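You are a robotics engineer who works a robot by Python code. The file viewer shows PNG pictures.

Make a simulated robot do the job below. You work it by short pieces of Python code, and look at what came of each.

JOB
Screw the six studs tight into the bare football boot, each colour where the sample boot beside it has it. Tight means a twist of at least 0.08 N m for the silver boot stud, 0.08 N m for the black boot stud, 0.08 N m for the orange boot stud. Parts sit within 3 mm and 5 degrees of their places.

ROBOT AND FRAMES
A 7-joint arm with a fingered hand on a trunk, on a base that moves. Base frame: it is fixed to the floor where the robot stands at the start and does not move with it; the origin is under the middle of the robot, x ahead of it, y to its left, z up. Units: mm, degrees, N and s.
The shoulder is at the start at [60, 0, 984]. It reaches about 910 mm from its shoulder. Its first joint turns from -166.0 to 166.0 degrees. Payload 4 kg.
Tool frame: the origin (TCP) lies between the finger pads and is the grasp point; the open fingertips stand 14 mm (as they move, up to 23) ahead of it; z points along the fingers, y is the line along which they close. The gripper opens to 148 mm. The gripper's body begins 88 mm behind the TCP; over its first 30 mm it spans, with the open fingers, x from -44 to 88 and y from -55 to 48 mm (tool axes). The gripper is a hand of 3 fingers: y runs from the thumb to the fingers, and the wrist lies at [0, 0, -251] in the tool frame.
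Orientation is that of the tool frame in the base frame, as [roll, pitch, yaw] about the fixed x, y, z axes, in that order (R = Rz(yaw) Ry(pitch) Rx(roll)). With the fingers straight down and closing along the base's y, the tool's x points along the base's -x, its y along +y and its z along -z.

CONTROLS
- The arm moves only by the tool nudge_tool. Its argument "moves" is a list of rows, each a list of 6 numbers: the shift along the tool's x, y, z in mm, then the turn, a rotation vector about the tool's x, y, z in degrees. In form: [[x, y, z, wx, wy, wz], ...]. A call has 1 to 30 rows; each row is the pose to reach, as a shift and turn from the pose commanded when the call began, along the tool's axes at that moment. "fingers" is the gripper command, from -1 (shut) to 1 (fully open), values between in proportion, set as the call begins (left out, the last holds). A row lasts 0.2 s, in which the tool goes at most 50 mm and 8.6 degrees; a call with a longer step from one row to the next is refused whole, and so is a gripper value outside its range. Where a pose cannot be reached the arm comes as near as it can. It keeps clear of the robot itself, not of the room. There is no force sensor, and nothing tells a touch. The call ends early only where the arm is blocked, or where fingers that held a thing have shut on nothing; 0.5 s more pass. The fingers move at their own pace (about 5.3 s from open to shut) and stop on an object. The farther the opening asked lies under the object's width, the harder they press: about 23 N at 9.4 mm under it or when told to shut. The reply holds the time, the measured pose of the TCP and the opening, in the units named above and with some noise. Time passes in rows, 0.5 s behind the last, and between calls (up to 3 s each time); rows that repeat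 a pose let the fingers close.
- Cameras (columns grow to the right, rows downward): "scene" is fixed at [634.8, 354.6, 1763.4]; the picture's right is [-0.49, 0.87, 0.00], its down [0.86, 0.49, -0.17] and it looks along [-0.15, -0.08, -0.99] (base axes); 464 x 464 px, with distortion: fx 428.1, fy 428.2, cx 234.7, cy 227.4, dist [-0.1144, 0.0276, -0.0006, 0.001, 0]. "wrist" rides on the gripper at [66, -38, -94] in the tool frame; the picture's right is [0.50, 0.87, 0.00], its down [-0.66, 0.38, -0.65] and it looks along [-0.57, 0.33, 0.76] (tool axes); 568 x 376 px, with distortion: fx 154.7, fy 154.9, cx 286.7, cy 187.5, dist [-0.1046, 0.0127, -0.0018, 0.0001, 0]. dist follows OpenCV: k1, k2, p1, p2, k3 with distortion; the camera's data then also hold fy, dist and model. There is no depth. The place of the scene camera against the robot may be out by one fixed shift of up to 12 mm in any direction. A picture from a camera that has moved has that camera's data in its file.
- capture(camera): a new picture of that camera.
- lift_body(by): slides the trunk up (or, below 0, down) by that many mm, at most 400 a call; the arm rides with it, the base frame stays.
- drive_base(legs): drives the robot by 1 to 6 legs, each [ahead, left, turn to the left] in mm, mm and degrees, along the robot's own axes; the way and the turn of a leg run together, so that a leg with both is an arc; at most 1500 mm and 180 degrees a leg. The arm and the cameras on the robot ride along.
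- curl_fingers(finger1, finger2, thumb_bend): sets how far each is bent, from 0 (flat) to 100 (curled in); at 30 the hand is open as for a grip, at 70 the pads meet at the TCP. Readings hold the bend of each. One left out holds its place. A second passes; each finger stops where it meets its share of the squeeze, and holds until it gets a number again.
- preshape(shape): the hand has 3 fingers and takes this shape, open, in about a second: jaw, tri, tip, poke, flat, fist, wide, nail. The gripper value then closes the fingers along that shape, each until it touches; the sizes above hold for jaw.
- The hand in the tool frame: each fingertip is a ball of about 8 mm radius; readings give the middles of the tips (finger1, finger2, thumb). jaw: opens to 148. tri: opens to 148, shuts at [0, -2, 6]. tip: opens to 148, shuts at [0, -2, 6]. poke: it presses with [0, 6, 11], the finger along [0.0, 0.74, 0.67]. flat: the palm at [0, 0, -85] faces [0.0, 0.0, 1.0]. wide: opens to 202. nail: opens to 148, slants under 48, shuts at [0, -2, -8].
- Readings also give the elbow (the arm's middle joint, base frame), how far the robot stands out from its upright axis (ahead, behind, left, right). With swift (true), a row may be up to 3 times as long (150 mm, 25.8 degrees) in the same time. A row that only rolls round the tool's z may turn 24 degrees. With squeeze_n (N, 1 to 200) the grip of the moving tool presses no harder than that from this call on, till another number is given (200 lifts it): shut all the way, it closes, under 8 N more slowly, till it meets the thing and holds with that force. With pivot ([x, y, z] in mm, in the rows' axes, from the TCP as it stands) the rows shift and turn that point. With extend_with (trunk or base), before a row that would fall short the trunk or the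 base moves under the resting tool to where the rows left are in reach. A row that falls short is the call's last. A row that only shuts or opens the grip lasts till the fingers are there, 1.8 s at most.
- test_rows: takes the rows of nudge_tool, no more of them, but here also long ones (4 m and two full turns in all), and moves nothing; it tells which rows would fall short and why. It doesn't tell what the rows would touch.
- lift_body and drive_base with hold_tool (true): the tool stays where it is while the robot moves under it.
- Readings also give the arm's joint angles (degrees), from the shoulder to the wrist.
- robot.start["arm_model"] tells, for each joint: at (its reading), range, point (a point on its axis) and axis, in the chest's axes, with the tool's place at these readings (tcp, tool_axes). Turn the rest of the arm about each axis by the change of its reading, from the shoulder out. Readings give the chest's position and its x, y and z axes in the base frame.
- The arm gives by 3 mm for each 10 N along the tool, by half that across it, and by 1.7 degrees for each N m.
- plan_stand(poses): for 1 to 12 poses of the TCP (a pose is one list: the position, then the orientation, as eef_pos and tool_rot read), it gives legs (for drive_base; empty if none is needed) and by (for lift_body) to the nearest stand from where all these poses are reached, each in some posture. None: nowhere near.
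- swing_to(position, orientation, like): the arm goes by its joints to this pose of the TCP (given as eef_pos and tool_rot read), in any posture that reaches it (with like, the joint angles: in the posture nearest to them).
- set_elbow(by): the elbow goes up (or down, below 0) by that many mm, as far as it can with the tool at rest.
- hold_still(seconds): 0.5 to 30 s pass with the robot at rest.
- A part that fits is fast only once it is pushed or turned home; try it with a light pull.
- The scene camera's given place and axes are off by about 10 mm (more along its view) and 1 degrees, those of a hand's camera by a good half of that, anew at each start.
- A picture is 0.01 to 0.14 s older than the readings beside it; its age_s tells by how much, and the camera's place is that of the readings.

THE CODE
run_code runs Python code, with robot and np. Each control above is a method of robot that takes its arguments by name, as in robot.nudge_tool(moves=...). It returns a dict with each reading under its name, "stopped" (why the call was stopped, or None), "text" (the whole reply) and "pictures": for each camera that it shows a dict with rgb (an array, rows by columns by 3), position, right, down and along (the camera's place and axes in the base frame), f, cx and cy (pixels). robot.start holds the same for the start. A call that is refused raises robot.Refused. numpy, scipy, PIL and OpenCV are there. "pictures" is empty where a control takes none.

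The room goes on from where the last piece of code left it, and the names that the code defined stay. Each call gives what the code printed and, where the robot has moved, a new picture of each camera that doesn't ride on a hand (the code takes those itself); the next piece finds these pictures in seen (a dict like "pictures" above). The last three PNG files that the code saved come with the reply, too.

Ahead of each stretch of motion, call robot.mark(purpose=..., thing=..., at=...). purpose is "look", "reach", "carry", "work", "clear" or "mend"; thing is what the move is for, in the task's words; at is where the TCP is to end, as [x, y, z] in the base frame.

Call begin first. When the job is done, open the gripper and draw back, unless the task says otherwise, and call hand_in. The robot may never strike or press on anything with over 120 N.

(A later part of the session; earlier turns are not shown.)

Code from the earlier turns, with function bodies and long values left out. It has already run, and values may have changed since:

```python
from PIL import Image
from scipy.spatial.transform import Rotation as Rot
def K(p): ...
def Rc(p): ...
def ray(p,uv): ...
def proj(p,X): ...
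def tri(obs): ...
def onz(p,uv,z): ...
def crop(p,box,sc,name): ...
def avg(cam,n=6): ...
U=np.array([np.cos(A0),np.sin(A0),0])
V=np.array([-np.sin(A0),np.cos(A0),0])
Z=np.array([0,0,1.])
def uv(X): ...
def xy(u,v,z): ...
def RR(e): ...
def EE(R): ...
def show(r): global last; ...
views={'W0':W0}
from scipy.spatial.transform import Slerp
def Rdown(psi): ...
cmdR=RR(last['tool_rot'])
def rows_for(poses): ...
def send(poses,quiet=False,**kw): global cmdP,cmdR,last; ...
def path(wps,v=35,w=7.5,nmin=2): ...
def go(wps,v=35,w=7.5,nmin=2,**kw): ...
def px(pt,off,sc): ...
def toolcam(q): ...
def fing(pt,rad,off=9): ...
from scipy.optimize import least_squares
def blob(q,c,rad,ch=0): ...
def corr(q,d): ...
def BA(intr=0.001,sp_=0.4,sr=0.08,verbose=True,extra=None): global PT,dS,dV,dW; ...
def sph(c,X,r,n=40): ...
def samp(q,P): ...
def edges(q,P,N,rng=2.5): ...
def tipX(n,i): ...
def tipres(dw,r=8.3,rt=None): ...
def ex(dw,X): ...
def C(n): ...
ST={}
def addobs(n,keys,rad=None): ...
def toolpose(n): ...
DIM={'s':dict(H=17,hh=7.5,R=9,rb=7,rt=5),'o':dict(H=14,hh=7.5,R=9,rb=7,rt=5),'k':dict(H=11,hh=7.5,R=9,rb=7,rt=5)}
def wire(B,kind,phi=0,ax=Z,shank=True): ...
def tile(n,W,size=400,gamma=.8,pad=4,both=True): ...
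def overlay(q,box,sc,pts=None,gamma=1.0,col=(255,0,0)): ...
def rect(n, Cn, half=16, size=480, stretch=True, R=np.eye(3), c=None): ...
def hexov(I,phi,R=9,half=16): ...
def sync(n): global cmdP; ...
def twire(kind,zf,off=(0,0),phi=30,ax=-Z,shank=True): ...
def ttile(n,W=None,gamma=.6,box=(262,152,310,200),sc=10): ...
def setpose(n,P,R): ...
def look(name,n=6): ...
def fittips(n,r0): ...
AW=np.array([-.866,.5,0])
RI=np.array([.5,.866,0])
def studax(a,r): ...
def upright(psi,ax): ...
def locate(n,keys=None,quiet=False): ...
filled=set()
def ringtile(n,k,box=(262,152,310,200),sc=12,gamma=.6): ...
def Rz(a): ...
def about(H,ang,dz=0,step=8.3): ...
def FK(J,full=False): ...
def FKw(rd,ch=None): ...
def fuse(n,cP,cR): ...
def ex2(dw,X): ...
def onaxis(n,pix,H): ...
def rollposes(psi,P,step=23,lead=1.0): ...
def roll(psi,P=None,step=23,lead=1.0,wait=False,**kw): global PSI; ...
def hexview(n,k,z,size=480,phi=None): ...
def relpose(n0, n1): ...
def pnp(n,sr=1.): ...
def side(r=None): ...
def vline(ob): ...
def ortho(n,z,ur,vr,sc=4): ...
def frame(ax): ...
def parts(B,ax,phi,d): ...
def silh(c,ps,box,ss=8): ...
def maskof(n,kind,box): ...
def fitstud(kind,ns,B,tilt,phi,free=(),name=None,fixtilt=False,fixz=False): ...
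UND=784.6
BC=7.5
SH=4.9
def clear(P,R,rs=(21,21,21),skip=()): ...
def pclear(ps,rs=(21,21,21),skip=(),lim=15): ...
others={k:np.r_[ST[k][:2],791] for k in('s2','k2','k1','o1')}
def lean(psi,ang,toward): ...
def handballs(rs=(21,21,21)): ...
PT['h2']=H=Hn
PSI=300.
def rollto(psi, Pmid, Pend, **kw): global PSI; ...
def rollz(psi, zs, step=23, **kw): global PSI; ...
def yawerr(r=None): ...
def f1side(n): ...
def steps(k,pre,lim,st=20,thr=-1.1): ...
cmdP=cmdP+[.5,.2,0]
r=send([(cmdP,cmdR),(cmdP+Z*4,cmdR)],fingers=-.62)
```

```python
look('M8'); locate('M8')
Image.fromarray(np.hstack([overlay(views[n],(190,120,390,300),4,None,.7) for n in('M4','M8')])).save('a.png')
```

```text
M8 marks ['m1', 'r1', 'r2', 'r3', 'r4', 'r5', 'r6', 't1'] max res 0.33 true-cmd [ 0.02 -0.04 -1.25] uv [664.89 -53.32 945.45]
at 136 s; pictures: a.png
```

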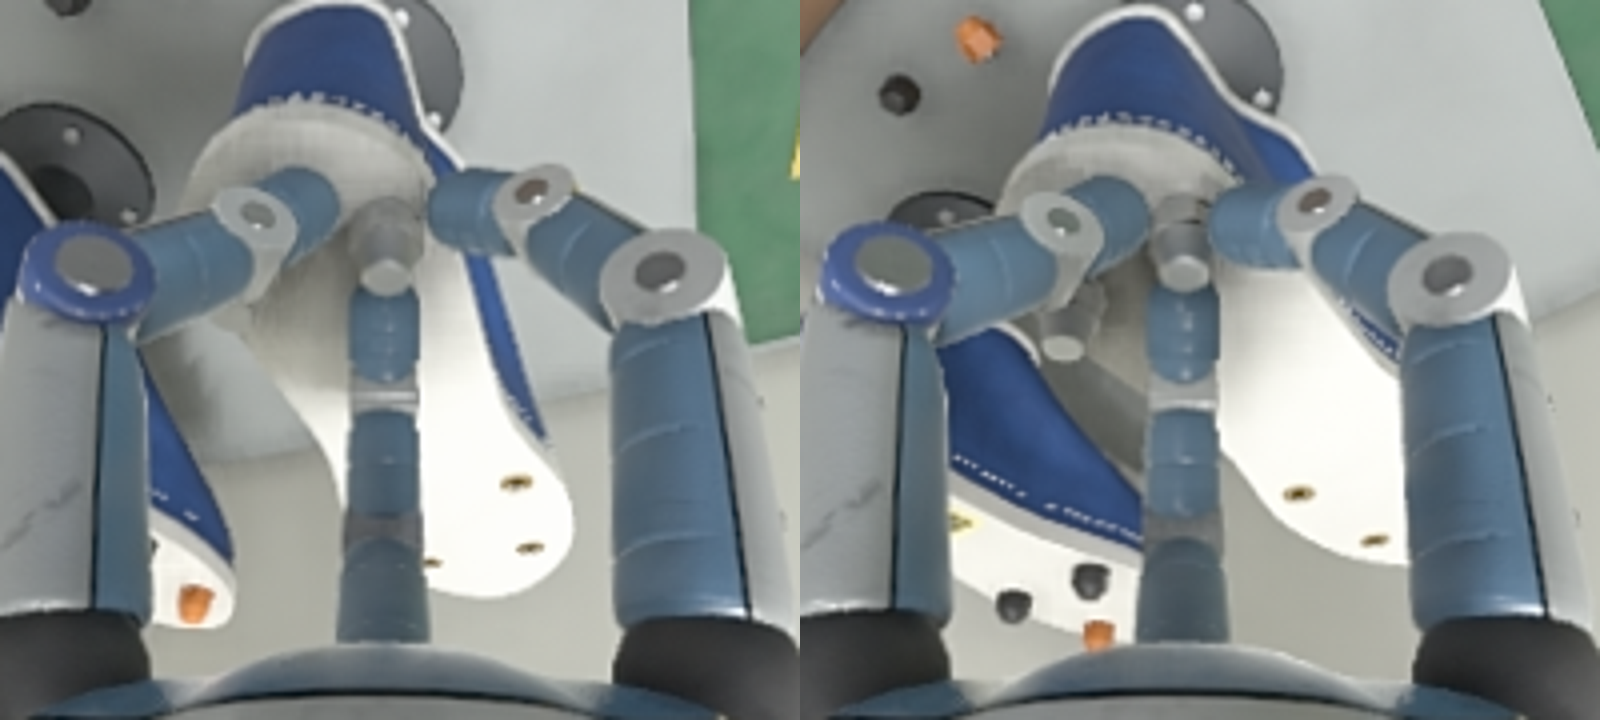

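```python
robot.mark(purpose='clear',thing='silver boot stud',at=(cmdP+Z*28).tolist())
r=send([(cmdP,cmdR),(cmdP+Z*5,cmdR),(cmdP+Z*15,cmdR),(cmdP+Z*28,cmdR)],fingers=-.5,squeeze_n=7)
look('M9'); locate('M9')
Image.fromarray(overlay(views['M9'],(100,20,420,300),4,None,.8)).save('a.png')
K2=fitstud('k',['L0','L1','W3','G2','I3','L3'],np.r_[ST['k2'][:2],UND],(0,0),-30,(),'c.png',fixtilt=True,fixz=True)
```

```text
t 137.4 pos [547.9, 380.7, 974.2] rot [179.7, 0.1, 151.0] w 38.0 J [-39.4, 19.7, -7.8, 103.1, 3.2, 57.2, -30.4] stop None
   err [-0.37  0.79 -0.5 ] [ 0.21 -0.23  0.  ] tips [[24.0, 14.4, 5.7], [-22.8, 12.2, 5.6], [0.7, -25.5, 5.8]] bend [60.0, 60.0, 60.0]
M9 marks ['m1', 'm2', 'r1', 'r2', 'r3', 'r4', 'r5', 'r6', 't1'] max res 0.31 true-cmd [-0.12  0.24 -0.65] uv [664.97 -53.02 974.05]
k cost 82.9 B [ 607.98 -176.16  784.6 ] ax [0. 0. 1.] tilt 0.0 phi -32.7 {}
at 137 s; pictures: scene, a.png, c.png
```

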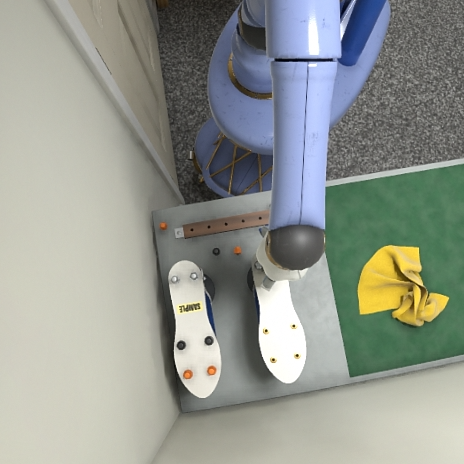

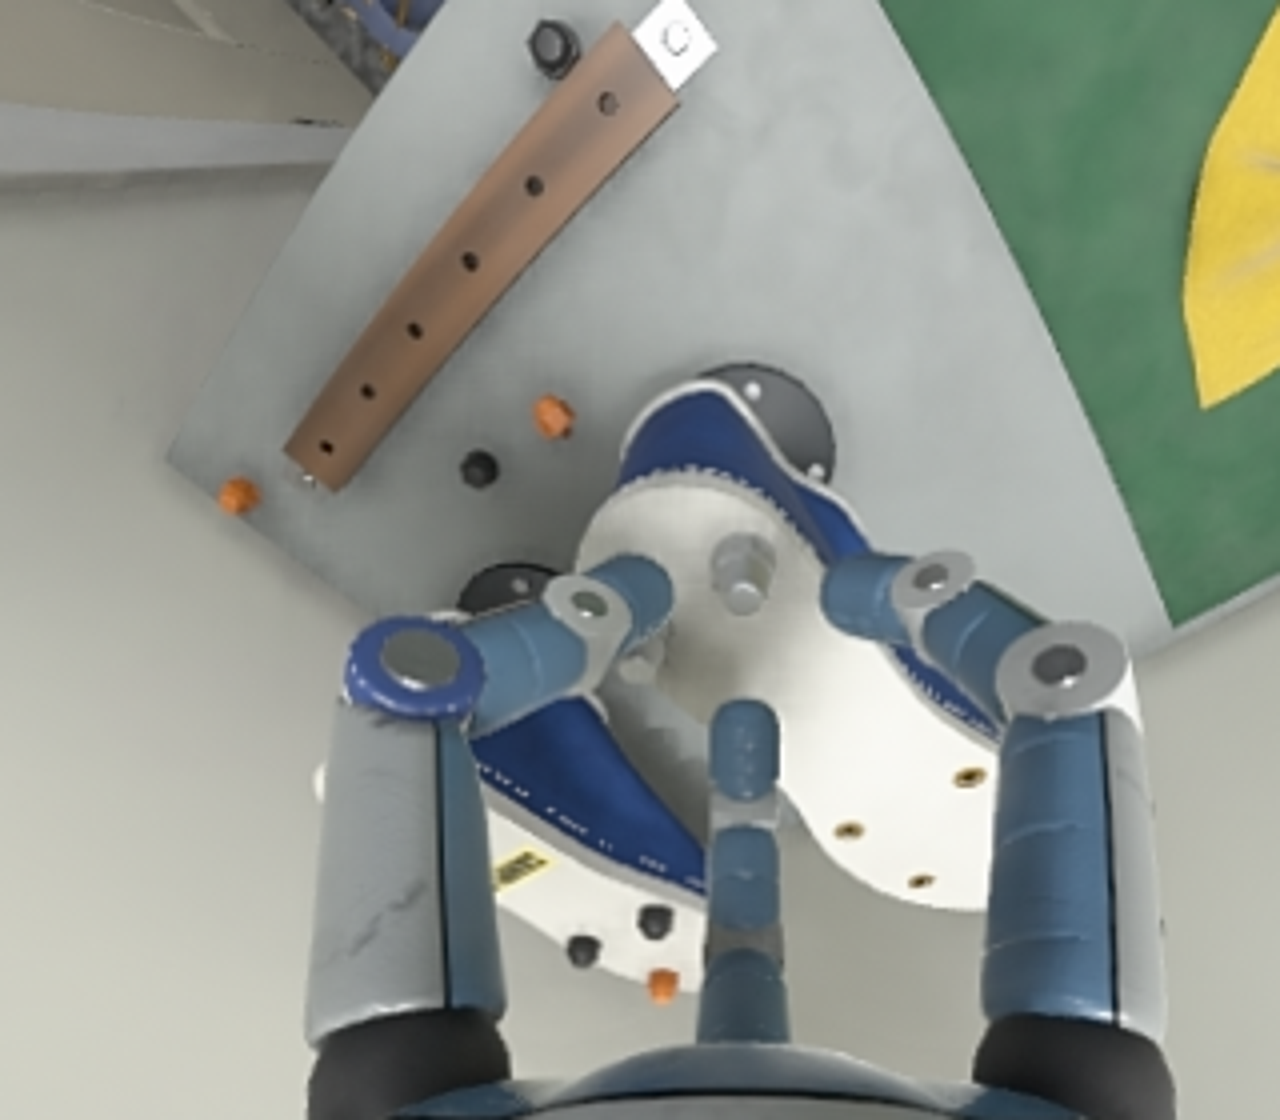

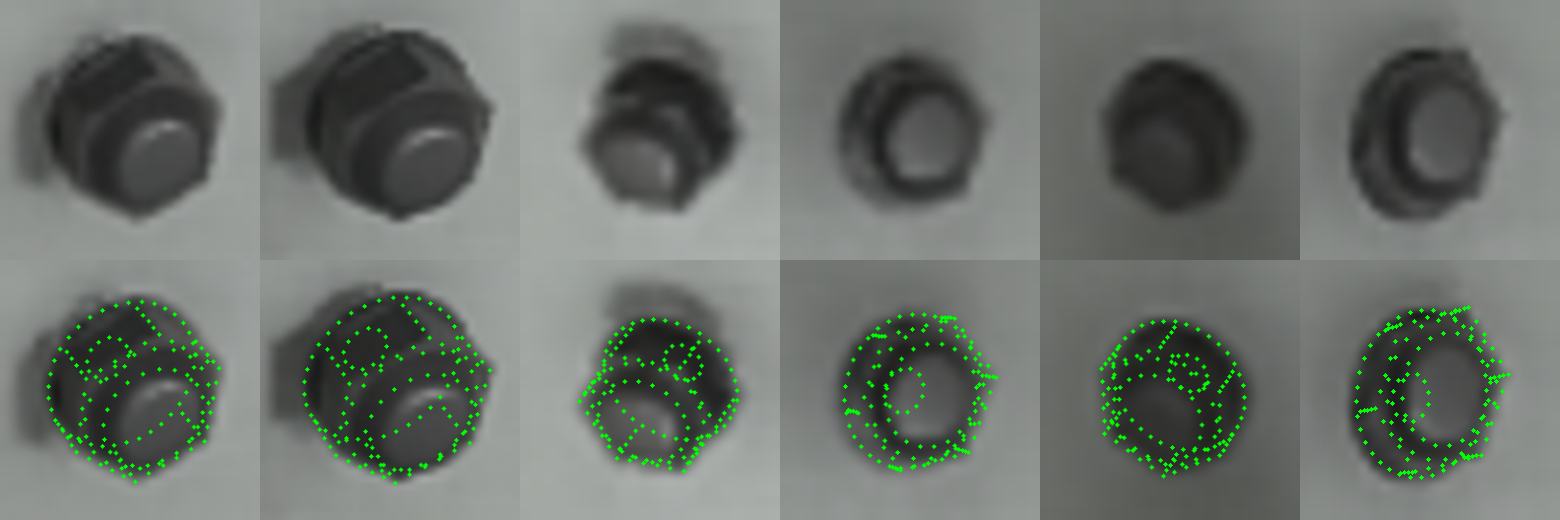

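```python
others['h2']=PT['h2']+Z*9; sync('M9')
kB=K2[0]; Rg=lean(178,1.2,(-U+V)/2**.5); G=np.r_[kB[:2],791.6]-Rg@(Z*BC); print(clear(G,Rg))
wps=[(xy(612,-125,972),lean(162,1,-U)),(xy(585,-163,915),Rg),(G-Rg[:,2]*55+(-U+V)*3,Rg),(G-Rg[:,2]*22,Rg)]
ps=path(wps); print(len(ps),pclear(ps,(22,22,22)))
robot.mark(purpose='reach',thing='black boot stud',at=G.tolist())
if min(pclear(ps,(22,22,22)).values())>3:
    r=send(ps,fingers=-.66); look('N0'); locate('N0')
    Image.fromarray(np.hstack([tile('N0',wire(kB,'k',K2[2]),480,.6)])).save('a.png')
```

```text
sync [-0.12  0.24 -0.65] [ 0.15 -0.16 -0.02]
{'side': 92.2, 'back': 289.1, 'table': 3.3, 'rack': 19.7, 'sample': 5.3, 'boot': 37.0, 'k2': 1.7, 'k1': 109.3, 'o1': 77.5, 'o2': 8.8, 'h1': 43.3, 'sm0': 43.4, 'sm1': 17.6, 'h2': 75.6}
9 {'sample': 5.8, 'k2': 12.3, 'h1': 9.2, 'h2': 11.3}
t 139.6 pos [578.8, 251.9, 819.9] rot [-180.0, 1.2, 177.9] w 24.9 J [-19.7, 32.6, -4.9, 116.3, 4.4, 30.3, -75.9] stop None
   err [-2.64  3.07 -1.19] [ 0.08 -0.01 -0.1 ] tips [[18.4, 10.4, 5.3], [-17.5, 9.4, 5.6], [0.1, -20.2, 5.3]] bend [63.0, 63.0, 63.0]
N0 marks ['r1', 'r2', 'r3', 'r4', 'r5', 'r6'] max res 0.10 true-cmd [-1.28  1.5  -1.93] uv [ 607.5  -173.74  819.16]
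at 140 s; pictures: scene, a.png
```

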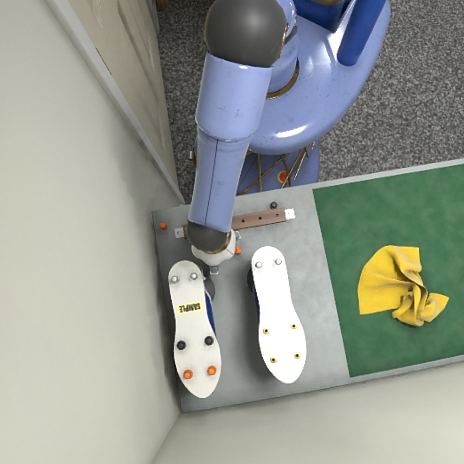

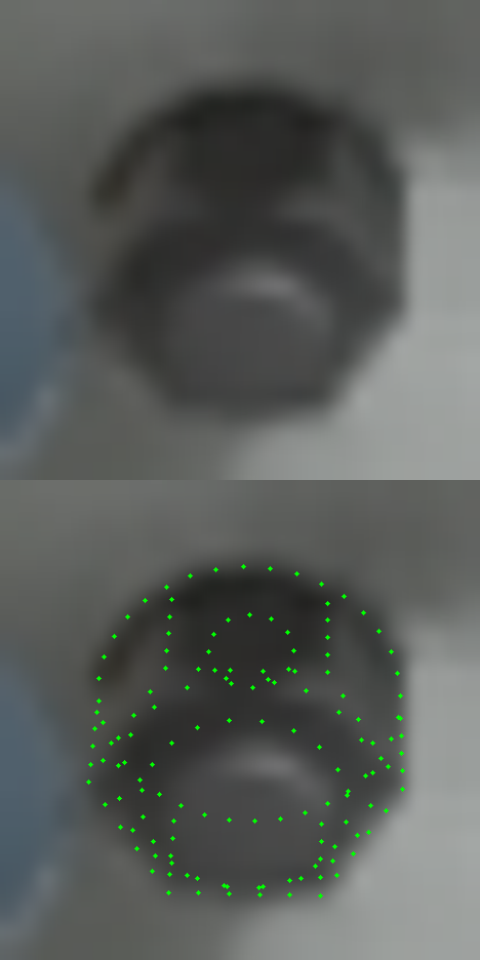

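```python
sync('N0'); G=np.r_[kB[:2],791.2]-Rg@(Z*BC)
r=go([(G,Rg)],v=9); look('N1'); e=locate('N1'); sync('N1')
r=send([(G-0*e,Rg)]*5 if np.linalg.norm(e)>.35 else [(cmdP,cmdR)],fingers=-1,squeeze_n=7); look('N2'); locate('N2')
Image.fromarray(np.hstack([tile(n,wire(kB,'k',K2[2]),480,.6) for n in('N1','N2')])).save('a.png')
```

```text
sync [-1.28  1.5  -1.93] [-0.01  0.05 -0.05]
t 140.4 pos [583.0, 246.3, 801.2] rot [-180.0, 1.2, 177.9] w 24.9 J [-18.7, 35.3, -4.4, 116.0, 4.5, 27.8, -76.6] stop None
   err [ 1.1  -2.48  2.5 ] [ 0.08 -0.01 -0.1 ] tips [[18.4, 10.4, 5.3], [-17.5, 9.4, 5.6], [0.1, -20.2, 5.3]] bend [63.0, 63.0, 63.0]
N1 marks ['r1', 'r2', 'r3', 'r4', 'r5', 'r6'] max res 0.12 true-cmd [ 0.64 -2.    1.81] uv [ 607.11 -178.    800.51]
sync [ 0.64 -2.    1.81] [-0.    0.03 -0.05]
t 141.6 pos [580.8, 248.1, 798.8] rot [-180.0, 1.3, 177.9] w 12.9 J [-18.8, 35.5, -4.3, 116.1, 4.6, 27.4, -76.5] stop None
   err [-1.1  -0.68  0.1 ] [ 0.07 -0.11 -0.1 ] tips [[13.6, 8.3, 6.2], [-13.0, 8.1, 6.5], [0.0, -13.4, 6.2]] bend [66.0, 66.0, 67.0]
N2 marks ['r1', 'r2', 'r3', 'r4', 'r5', 'r6'] max res 0.19 true-cmd [-0.09 -1.02 -0.17] uv [ 607.16 -176.78  798.53]
at 142 s; pictures: scene, a.png
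```

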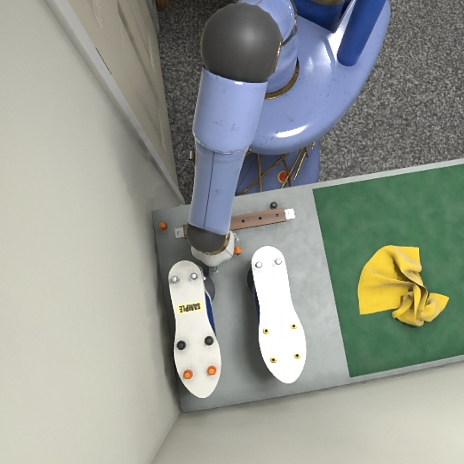

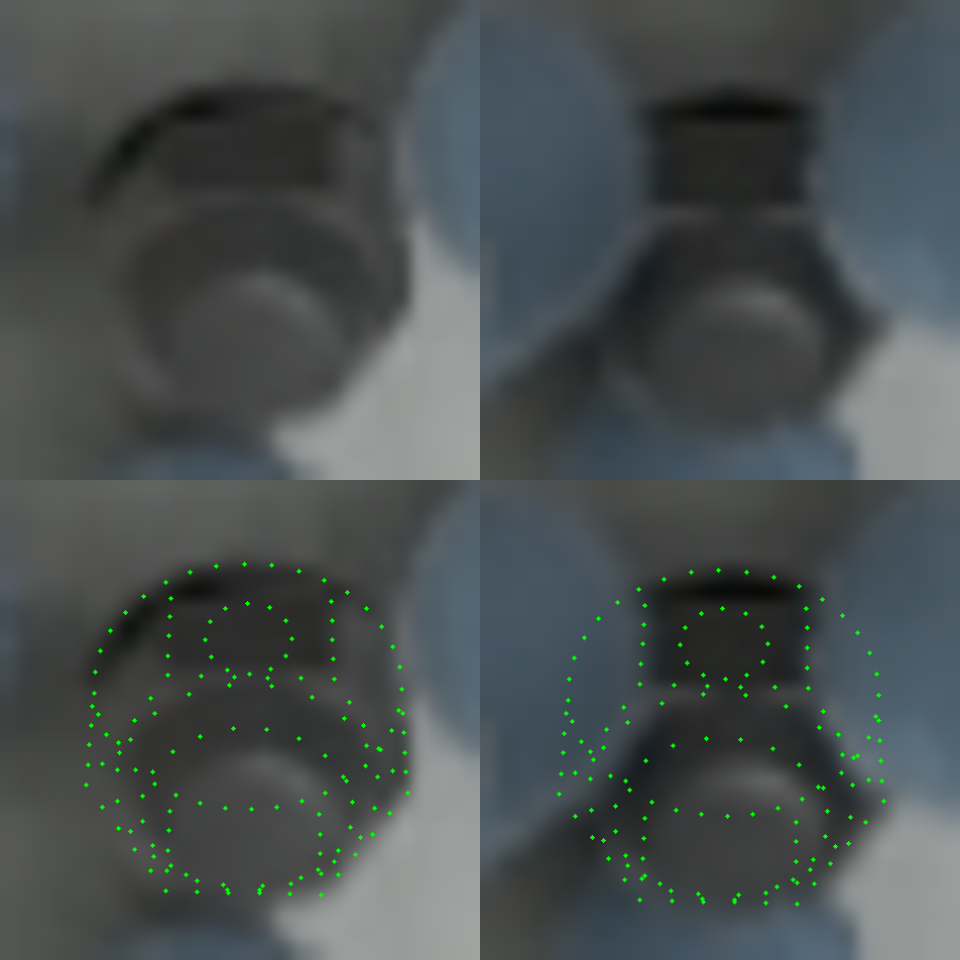

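```python
DIM['k'].update(H=12,rt=4.8)
P,R=toolpose('N2'); tip=R.T@(kB-Z*SH-P); top=R.T@(kB+Z*12-P)+.45*RI+.3*AW; ax=(top-tip)/np.linalg.norm(top-tip); print(tip,ax,np.degrees(np.arccos(-ax[2])))
others.pop('k2'); cmdP=cmdP+[0,-.5,0]
H=PT['m1']; Ri=Rdown(303); Pi=H+Z*10-Ri@tip
def soft(ps):
    # a gentle last stretch, so that the arm does not overshoot
    (a,Ra),(b,Rb)=ps[-2],ps[-1]; sl=Slerp([0,1],Rot.from_matrix([Ra,Rb]))
    return ps[:-1]+[(a+(b-a)*t,sl(t).as_matrix()) for t in(.7,.93,1)]
wps=[(cmdP+Z*22+(-U+V)*1,Rg),(xy(595,-160,885),Rdown(186)),(xy(625,-152,960),Rdown(215)),(xy(730,-125,985),Rdown(270)),(Pi+Z*8,Rdown(298)),(Pi,Ri)]
ps=soft(path(wps)); cl=pclear(ps,(15,15,15)); print(len(ps),cl,robot.test_rows(moves=rows_for(ps))['text'])
robot.mark(purpose='carry',thing='black boot stud',at=(Pi-Z*12).tolist())
if min(cl.values())>3:
    r=send(ps); PSI=303.; look('N3'); locate('N3'); print(uv(last['elbow']))
    Image.fromarray(np.hstack([ttile('N2',wire(tip+ax*SH,'k',30,ax)),ttile('N3',wire(tip+ax*SH,'k',30,ax)),ringtile('N3','m1',sc=10)])).save('a.png')
```

```text
[ 0.2   1.03 18.83] [-0.02  0.03 -1.  ] 2.232460054007757
24 {'table': 7.6, 'sample': 5.4, 'boot': 13.2, 'o2': 13.1} every row is in reach
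fingertips at the last pose, as now bent (base frame): [[675.0, 411.0, 952.0], [661.0, 433.0, 952.0], [686.0, 434.0, 952.0]]
t 146.7 pos [675.3, 426.6, 958.6] rot [-179.7, 0.3, -57.3] w 14.0 J [-16.7, 44.7, 23.8, 67.1, -17.1, 71.3, -172.8] stop None
   err [ 0.33 -0.14  0.49] [ 0.41 -0.09 -0.3 ] tips [[13.6, 8.3, 6.2], [-12.8, 7.4, 5.2], [0.0, -13.4, 6.2]] bend [66.0, 67.0, 67.0]
N3 marks ['r2', 'r3', 'r4', 'r5', 't1'] max res 0.09 true-cmd [-0.14 -0.7  -0.74] uv [792.06 -97.73 957.37]
[ 473.83  -92.41 1278.4 ]
at 147 s; pictures: scene, a.png
```

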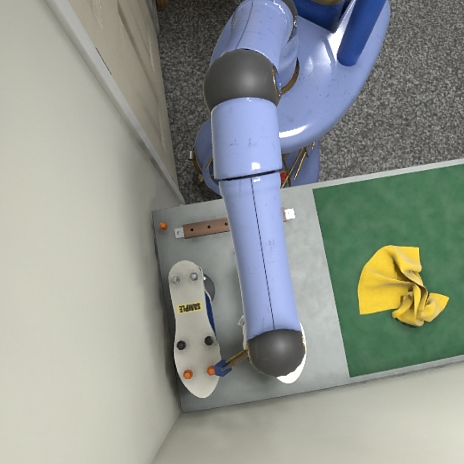

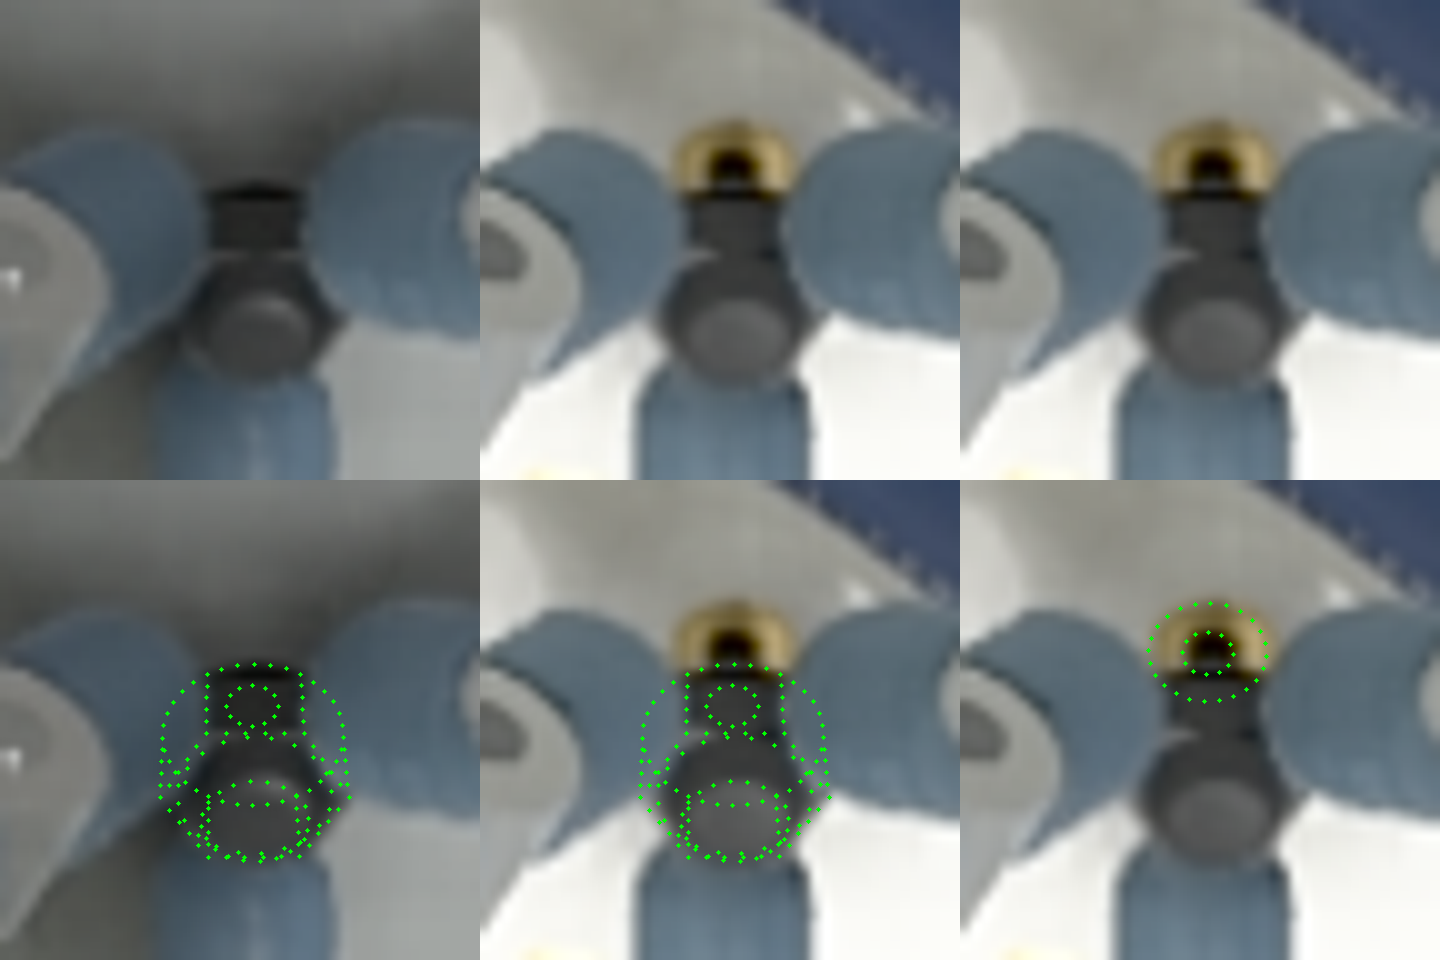

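```python
def relocate(n,k,pix,w=3):
    q=views[n]; q['ob'][k]=np.array(pix); ks=list(q['ob']); W=np.array([w if x==k else 1 for x in ks])[:,None]
    def f(d): return np.r_[(W*(proj(corr(corr(q,d),dW),np.array([PT[k] for k in ks]))-np.array([q['ob'][k] for k in ks]))).ravel()/.15,d[:3]/1.5,d[3:]/.08]
    dV[n]=least_squares(f,np.zeros(6),loss='soft_l1',f_scale=2).x; print('true-cmd',toolpose(n)[0]-q['cmd'][0],proj(C(n),PT[k])[0]-pix)
relocate('N3','m1',px((253,170),(262,152),10)); sync('N3'); filled.add('m1')
Pi=H-Z*2.5-Ri@tip
r=go([(Pi+Z*6,Ri),(Pi,Ri)],v=3.5)
look('N4'); e=locate('N4'); P,R=toolpose('N4'); print('tip rel',P+R@tip-H)
Image.fromarray(np.hstack([ttile('N4',wire(tip+ax*SH,'k',30,ax)),ringtile('N4','m1',sc=10)])).save('a.png')
```

```text
true-cmd [-0.33  0.1  -1.  ] [-0.04  0.04]
sync [-0.33  0.1  -1.  ] [ 0.3  -0.01 -0.26]
t 148.1 pos [674.1, 428.4, 947.0] rot [-179.8, 0.3, -57.5] w 13.7 J [-16.7, 45.2, 23.7, 68.2, -17.4, 69.7, -172.3] stop None
   err [-0.87  1.66  1.39] [ 0.36 -0.01 -0.5 ] tips [[13.6, 8.3, 6.2], [-12.1, 7.6, 4.8], [0.0, -13.4, 6.2]] bend [66.0, 67.0, 67.0]
N4 marks ['m2', 'r2', 'r3', 'r4', 'r5', 't1'] max res 0.16 true-cmd [-0.45  0.5   1.04] uv [792.57 -96.61 946.64]
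tip rel [-0.45  0.62 -1.46]
at 148 s; pictures: scene, a.png
```

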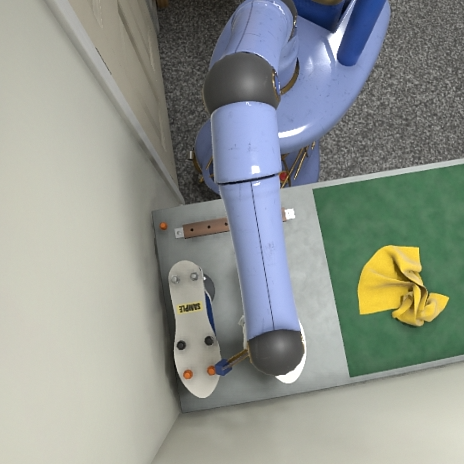

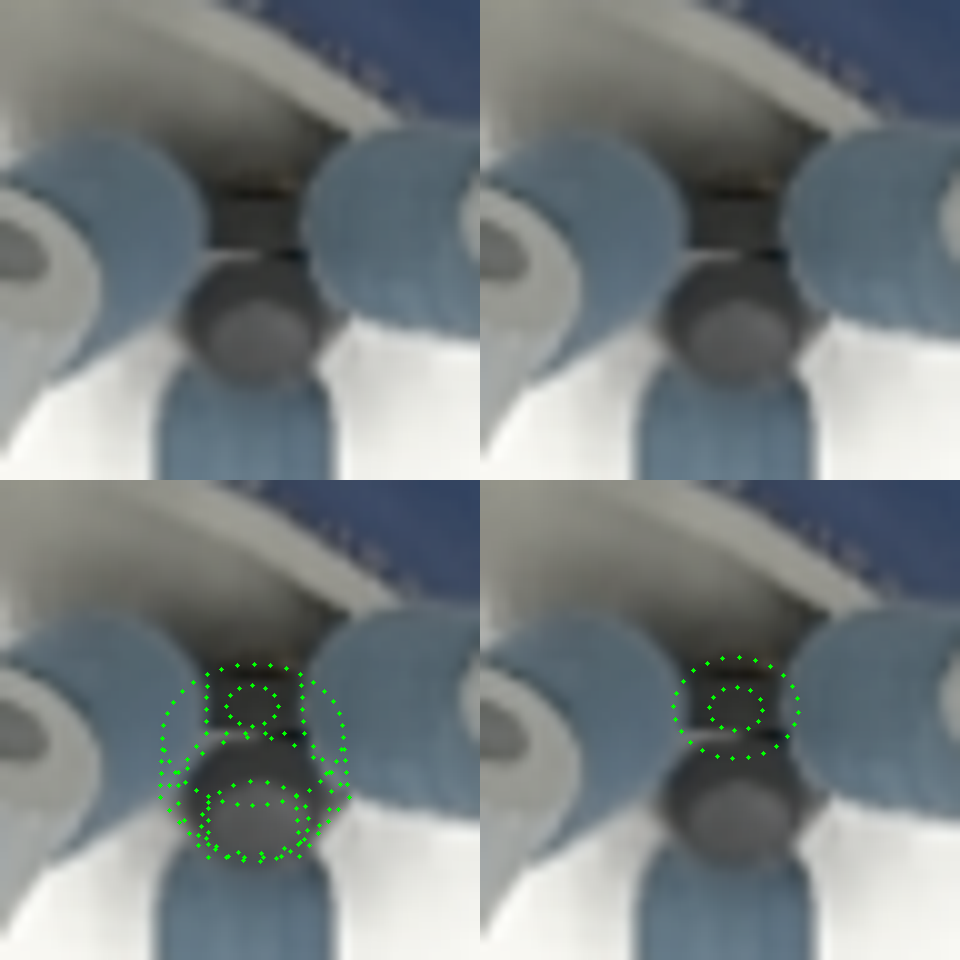

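```python
def rollabout(psi,H,dz=0,step=23,**kw):
    global PSI
    d=psi-PSI; n=max(2,int(np.ceil(abs(d)/step+1))); w=np.ones(n); w[0]=w[-1]=.5; s=np.cumsum(w)/w.sum()
    r=send([(H+Rz(d*x)@(cmdP-H)+Z*dz*x,Rz(d*x)@cmdR) for x in s],**kw); PSI=psi+(EE(cmdR)[2]-psi+180)%360-180; return r
robot.mark(purpose='work',thing='black boot stud',at=cmdP.tolist())
r=rollabout(-90,H); look('N5'); locate('N5'); print(side(),uv(last['elbow']),[l for l in last['text'].split('\n') if 'allow' in l])
Image.fromarray(np.hstack([ringtile(n,'m1',sc=10) for n in('N4','N5')])).save('a.png')
```

```text
t 152.8 pos [675.3, 425.4, 945.8] rot [-179.7, 0.0, -88.3] w 13.6 J [-63.3, 83.9, -104.5, 68.6, 89.6, 105.3, 172.4] stop None
   err [ 0.06 -0.81  0.19] [ 0.  -0.3  1.7] tips [[11.7, 7.8, 6.2], [-13.4, 8.3, 6.5], [0.0, -13.4, 6.2]] bend [66.0, 66.0, 67.0]
N5 marks ['r2', 'r3', 'r4', 'r5', 't2'] max res 0.08 true-cmd [ 0.19 -0.08  0.12] uv [792.58 -98.05 945.72]
[ 0.9  -0.49  0.  ] [ 545.51   97.16 1108.4 ] ["joints allow a turn about the tool's z of: [0.0, -340.0]"]
at 153 s; pictures: scene, a.png
```

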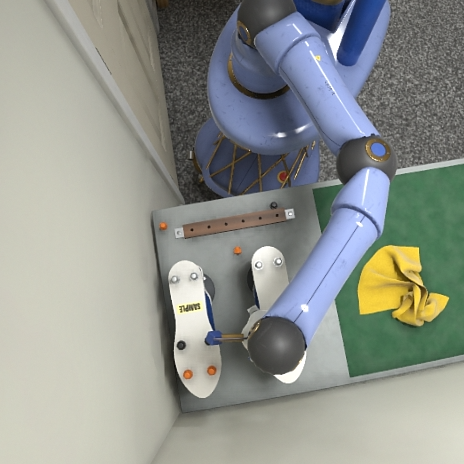

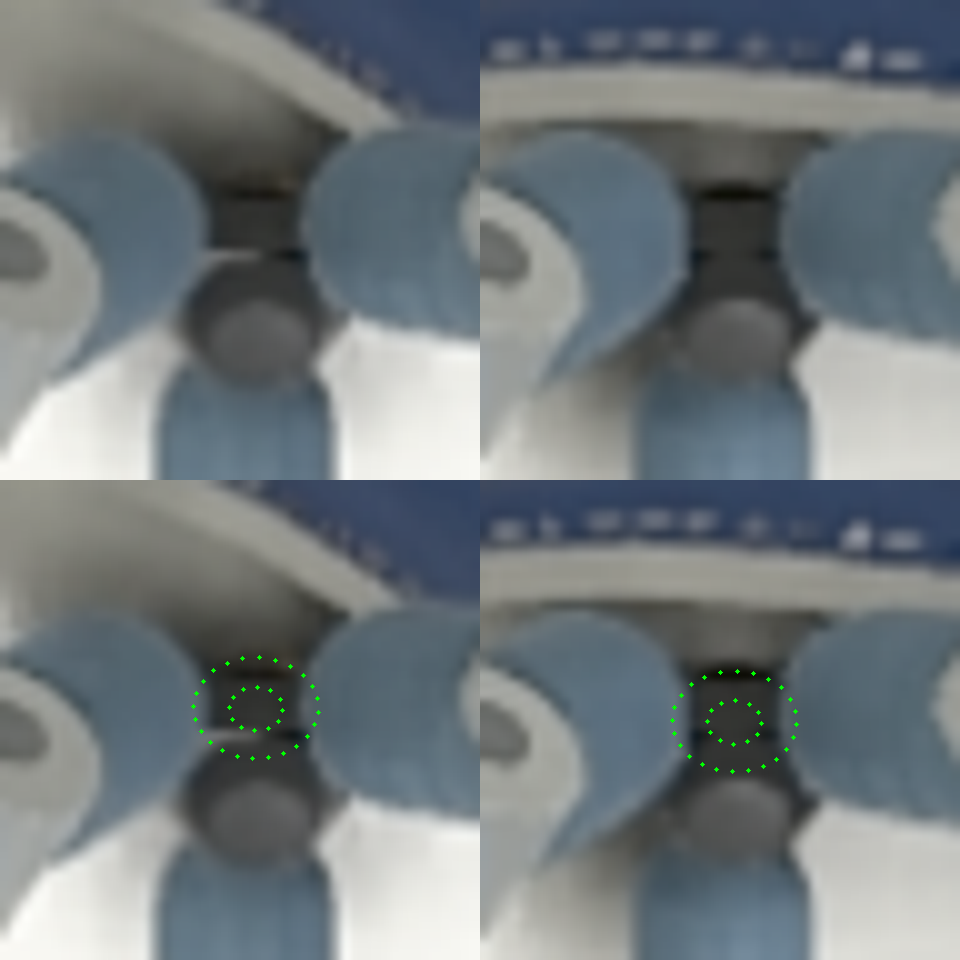

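```python
T=np.r_[H[:2],945.7]
r=roll(272,T,lead=.2,wait=True,fingers=-.64)
r=send([(cmdP,cmdR)],fingers=-1,squeeze_n=9)
r=roll(-75,T-Z*.6); look('N6'); locate('N6'); print(side())
r=roll(285,T,lead=.2,wait=True,fingers=-.64); look('N7'); locate('N7'); print(uv(last['elbow']))
Image.fromarray(np.hstack([ringtile(n,'m1',sc=10) for n in('N6','N7')]+[np.vstack([hexview(n,'m1',9.6)[0] for n in('N6','N7')])])).save('a.png')
```

```text
t 157.8 pos [674.0, 426.2, 947.4] rot [-179.9, 0.2, -86.2] w 25.8 J [-52.9, 50.0, -43.6, 68.5, 33.5, 73.6, -172.6] stop None
   err [-0.21  0.19  1.7 ] [ 0.2  -0.09  1.8 ] tips [[18.0, 10.7, 6.3], [-17.6, 9.6, 6.0], [-0.4, -20.9, 5.2]] bend [63.0, 63.0, 63.0]
t 159.2 pos [673.9, 426.2, 947.1] rot [-179.9, 0.2, -86.3] w 13.9 J [-53.0, 50.0, -43.7, 68.6, 33.6, 73.6, -172.5] stop None
   err [-0.31  0.19  1.4 ] [ 0.2  -0.09  1.7 ] tips [[11.3, 6.6, 6.1], [-13.6, 7.4, 6.1], [-0.3, -13.4, 5.4]] bend [67.0, 66.0, 66.0]
t 163.2 pos [674.3, 426.2, 946.7] rot [180.0, 0.1, -73.5] w 13.9 J [-64.2, 71.6, -86.0, 68.3, 71.5, 93.2, 159.8] stop None
   err [0.09 0.19 1.6 ] [0.1  0.03 1.5 ] tips [[11.8, 8.0, 5.4], [-13.6, 7.4, 6.1], [-0.3, -13.4, 5.4]] bend [67.0, 66.0, 66.0]
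N6 marks ['r2', 'r3', 'r4', 'r5'] max res 0.05 true-cmd [0.34 0.68 0.96] uv [792.25 -97.06 946.06]
[ 1.03  0.39 -0.3 ]
t 168.1 pos [676.0, 425.5, 946.7] rot [-179.8, -0.2, -73.3] w 26.2 J [-37.5, 44.0, -13.5, 68.3, 9.9, 68.7, -172.4] stop None
   err [ 1.79 -0.51  1.  ] [-0.14 -0.25  1.7 ] tips [[18.8, 10.9, 6.0], [-17.8, 10.5, 6.1], [-0.3, -20.7, 6.1]] bend [63.0, 63.0, 63.0]
N7 marks ['r2', 'r3', 'r4', 'r5'] max res 0.10 true-cmd [1.65 0.59 2.32] uv [793.21 -97.95 948.02]
[ 484.73  -23.67 1281.9 ]
at 168 s; pictures: scene, a.png
```

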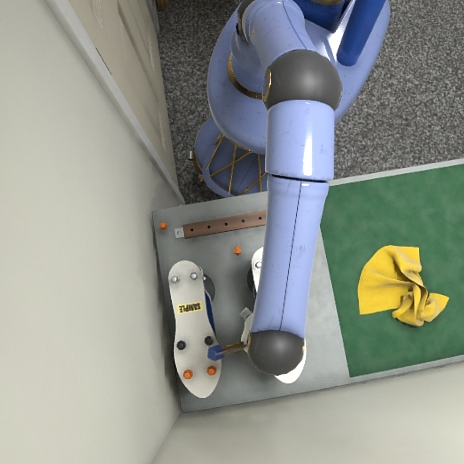

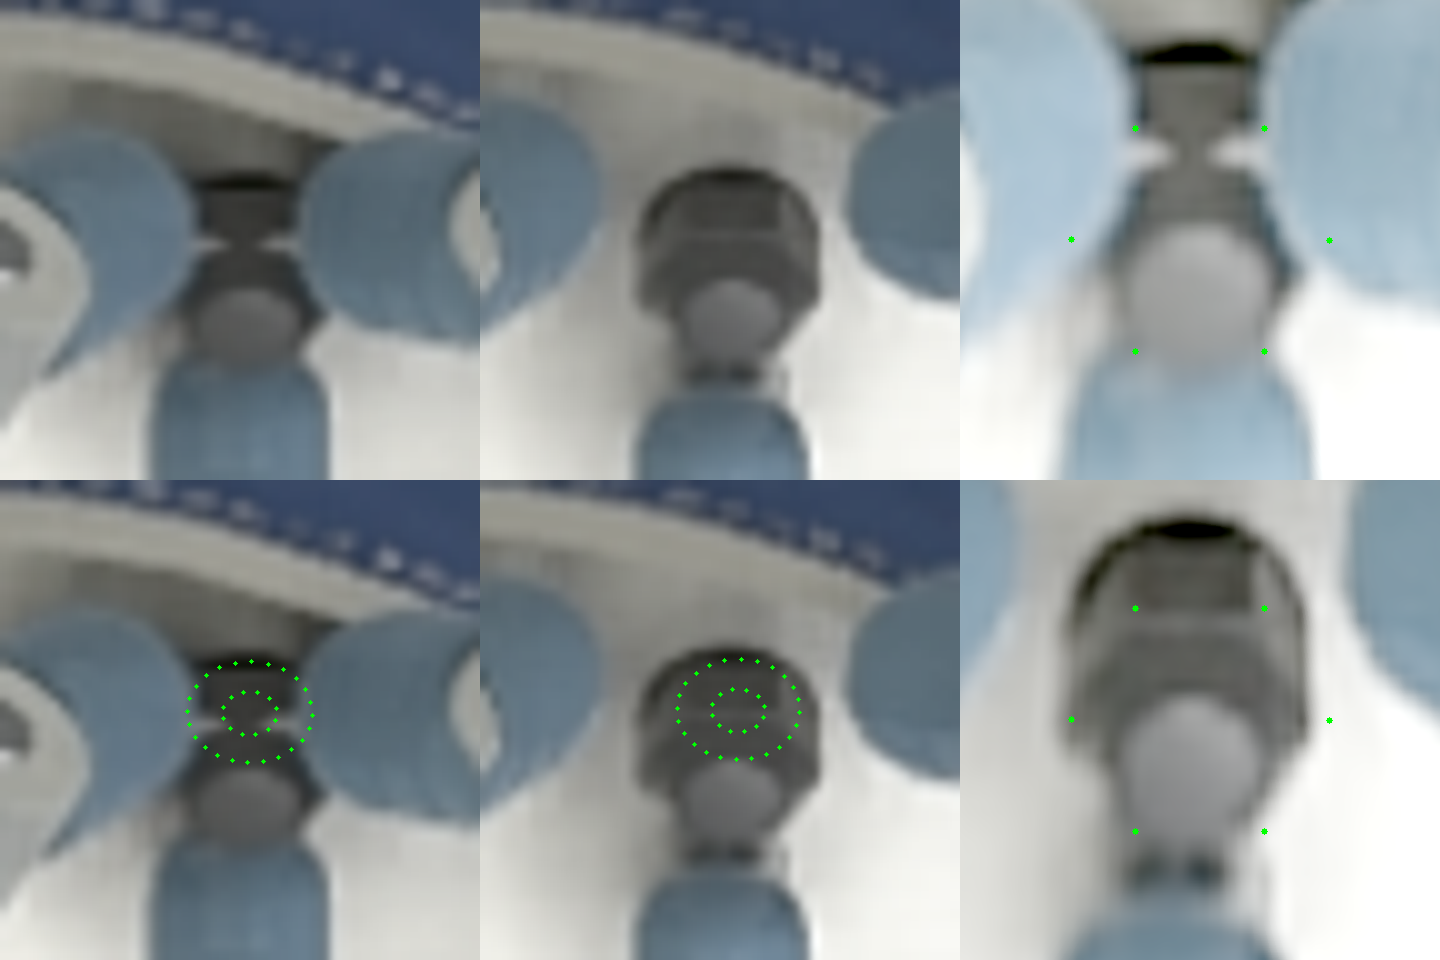

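```python
PSI=286.9; cmdR=Rdown(PSI); cmdP=cmdP+[.3,.2,1.4]
def tighten(k,pre,lim,st=12):
    global cmdP
    ns=[]; first=True
    while PSI-st>=lim:
        r=roll(PSI-st,np.r_[cmdP[:2],PT[k][2]+13.9],step=8.4,**(dict(squeeze_n=23) if first else {})); first=False
        n='%s_%d'%(pre,round(PSI)); look(n,4); e=locate(n,quiet=True); ns.append(n); s=side()
        print('  >>',n,'side',s,'yawerr %.2f'%yawerr(),'e',e)
        if r['stopped'] or s[:2].mean()<-1.9 or s[:2].min()<-3.2: break
    return ns
T=np.r_[H[:2],945.4]
r=send([(T,cmdR)]*4,fingers=-1,squeeze_n=12)
r=roll(-18,T-Z*.8); print(side(),yawerr())
ns=tighten('m1','N8',-82)
Image.fromarray(np.hstack([ringtile(n,'m1',sc=8) for n in ns[-4:]])).save('a.png')
```

```text
t 169.3 pos [674.0, 425.3, 946.7] rot [-179.9, -0.1, -73.4] w 12.7 J [-37.5, 43.9, -13.5, 68.8, 10.1, 68.3, -172.4] stop None
   err [-0.21 -0.71  1.3 ] [-0.07 -0.12 -0.3 ] tips [[10.8, 7.2, 6.3], [-13.2, 7.5, 5.7], [-0.4, -13.0, 6.0]] bend [67.0, 66.0, 67.0]
t 172.7 pos [675.0, 425.9, 944.2] rot [-179.8, 0.0, -18.4] w 13.1 J [-61.8, 60.9, -68.4, 68.7, 55.1, 82.8, 109.5] stop None
   err [ 0.79 -0.11 -0.4 ] [ 0.19 -0.06 -0.4 ] tips [[11.8, 7.3, 5.9], [-13.2, 7.5, 5.7], [-0.4, -13.0, 6.0]] bend [67.0, 67.0, 66.0]
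[ 0.42  0.1  -0.4 ] -0.3289122032456738
t 173.6 pos [675.2, 425.8, 943.8] rot [-179.9, -0.1, -30.2] w 13.1 J [-62.0, 61.6, -69.5, 68.6, 56.1, 83.4, 121.1] stop None
   err [ 0.99 -0.21  0.62] [ 0.04 -0.14 -0.2 ] tips [[10.2, 6.1, 5.4], [-11.9, 6.8, 4.3], [-0.5, -12.8, 4.5]] bend [68.0, 67.0, 66.0]
  >> N8_-30 side [ 0.18  0.06 -0.5 ] yawerr -0.21 e [ 0.31 -0.72  0.45]
t 174.4 pos [675.2, 425.6, 943.8] rot [180.0, -0.1, -42.0] w 13.2 J [-62.4, 62.9, -71.5, 68.5, 58.0, 84.5, 132.2] stop None
   err [ 0.99 -0.41  0.62] [-0.07 -0.07  0.  ] tips [[10.2, 6.1, 5.4], [-11.9, 6.8, 4.3], [-0.5, -12.8, 4.5]] bend [68.0, 67.0, 66.0]
  >> N8_-42 side [ 0.18  0.06 -0.5 ] yawerr 0.02 e [ 0.64 -0.32  0.5 ]
t 175.3 pos [675.1, 425.6, 943.8] rot [179.8, 0.1, -54.0] w 13.2 J [-62.5, 63.5, -72.4, 68.3, 58.9, 85.2, 144.0] stop None
   err [ 0.89 -0.41  0.62] [-0.04  0.22  0.  ] tips [[10.2, 6.1, 5.4], [-11.9, 6.8, 4.3], [-0.5, -12.8, 4.5]] bend [68.0, 67.0, 66.0]
  >> N8_-54 side [ 0.18  0.06 -0.5 ] yawerr 0.01 e [-0.24 -0.3   0.1 ]
t 176.3 pos [675.0, 425.4, 943.7] rot [179.9, 0.2, -65.9] w 13.2 J [-62.8, 64.6, -74.5, 68.4, 60.9, 86.3, 155.1] stop None
   err [ 0.79 -0.61  0.52] [0.14 0.17 0.1 ] tips [[10.2, 6.1, 5.4], [-12.1, 7.9, 4.1], [-0.5, -12.8, 4.5]] bend [68.0, 67.0, 66.0]
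  >> N8_-66 side [ 0.18 -0.79 -0.5 ] yawerr 0.08 e [-0.14 -0.66  0.73]
t 177.3 pos [674.4, 424.8, 943.9] rot [-179.9, 0.2, -77.7] w 13.2 J [-63.3, 64.9, -75.5, 69.0, 61.7, 86.5, 166.4] stop None
   err [ 0.19 -1.21  0.72] [ 0.22 -0.06  0.3 ] tips [[10.2, 6.1, 5.4], [-12.1, 7.9, 4.1], [-0.5, -12.8, 4.5]] bend [68.0, 67.0, 66.0]
  >> N8_-78 side [ 0.18 -0.79 -0.5 ] yawerr 0.28 e [ 0.34 -0.4   1.22]
at 177 s; pictures: scene, a.png
```

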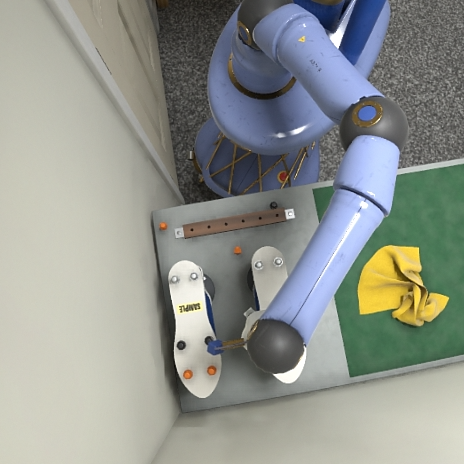

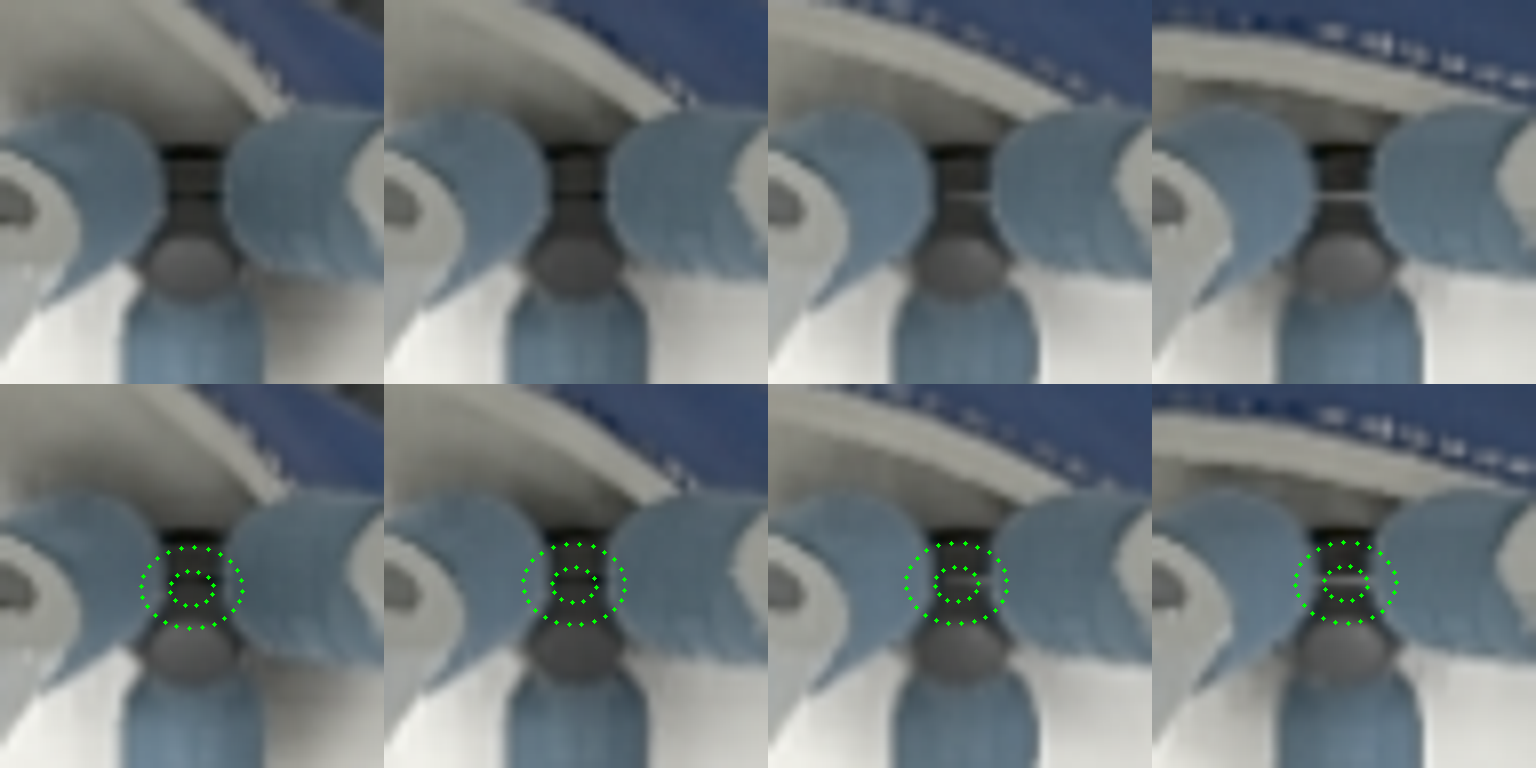

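```python
r=roll(PSI-6,step=8); print(side(),yawerr()); look('N9'); locate('N9')
r=send([(cmdP,cmdR),(cmdP+Z*3,cmdR)],fingers=-.5,squeeze_n=7); print(side(),yawerr()); look('N10',8); locate('N10'); x=relpose('N9','N10')
Image.fromarray(np.hstack([ringtile(n,'m1',sc=10) for n in('N9','N10')]+[np.vstack([hexview(n,'m1',8.6)[0] for n in('N9','N10')])])).save('a.png')
Image.fromarray(overlay(views['N10'],(0,0,568,376),2,None,.8)).save('b.png')
```

```text
t 178.0 pos [674.5, 424.8, 943.9] rot [-180.0, 0.3, -83.6] w 13.3 J [-63.3, 65.2, -75.9, 68.8, 62.2, 86.8, 172.2] stop None
   err [ 0.29 -1.21  0.72] [0.3  0.03 0.4 ] tips [[10.2, 6.1, 5.4], [-12.1, 7.9, 4.1], [-0.5, -12.8, 4.5]] bend [68.0, 67.0, 66.0]
[ 0.18 -0.79 -0.5 ] 0.41873275068711413
N9 marks ['r2', 'r3', 'r4', 'r5', 't2'] max res 0.07 true-cmd [-0.01 -0.68  0.93] uv [791.12 -97.88 944.11]
t 180.1 pos [674.6, 425.4, 946.4] rot [-179.9, 0.4, -83.9] w 36.4 J [-63.6, 66.2, -77.7, 68.7, 63.7, 87.8, 172.1] stop None
   err [ 0.39 -0.61  0.22] [ 0.41 -0.06  0.1 ] tips [[22.3, 12.6, 5.8], [-21.9, 11.8, 6.0], [0.4, -26.2, 5.9]] bend [61.0, 61.0, 60.0]
[-0.24  0.73  0.4 ] 0.11182957769129787
N10 marks ['r2', 'r3', 'r4', 'r5', 't2'] max res 0.12 true-cmd [ 0.3  -0.18 -1.09] uv [791.67 -97.7  945.09]
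N9 -> N10 shift [0.32 0.15 1.17] rot [-0.   -0.1  -0.36] sd yaw 0.153
at 180 s; pictures: scene, a.png, b.png
```

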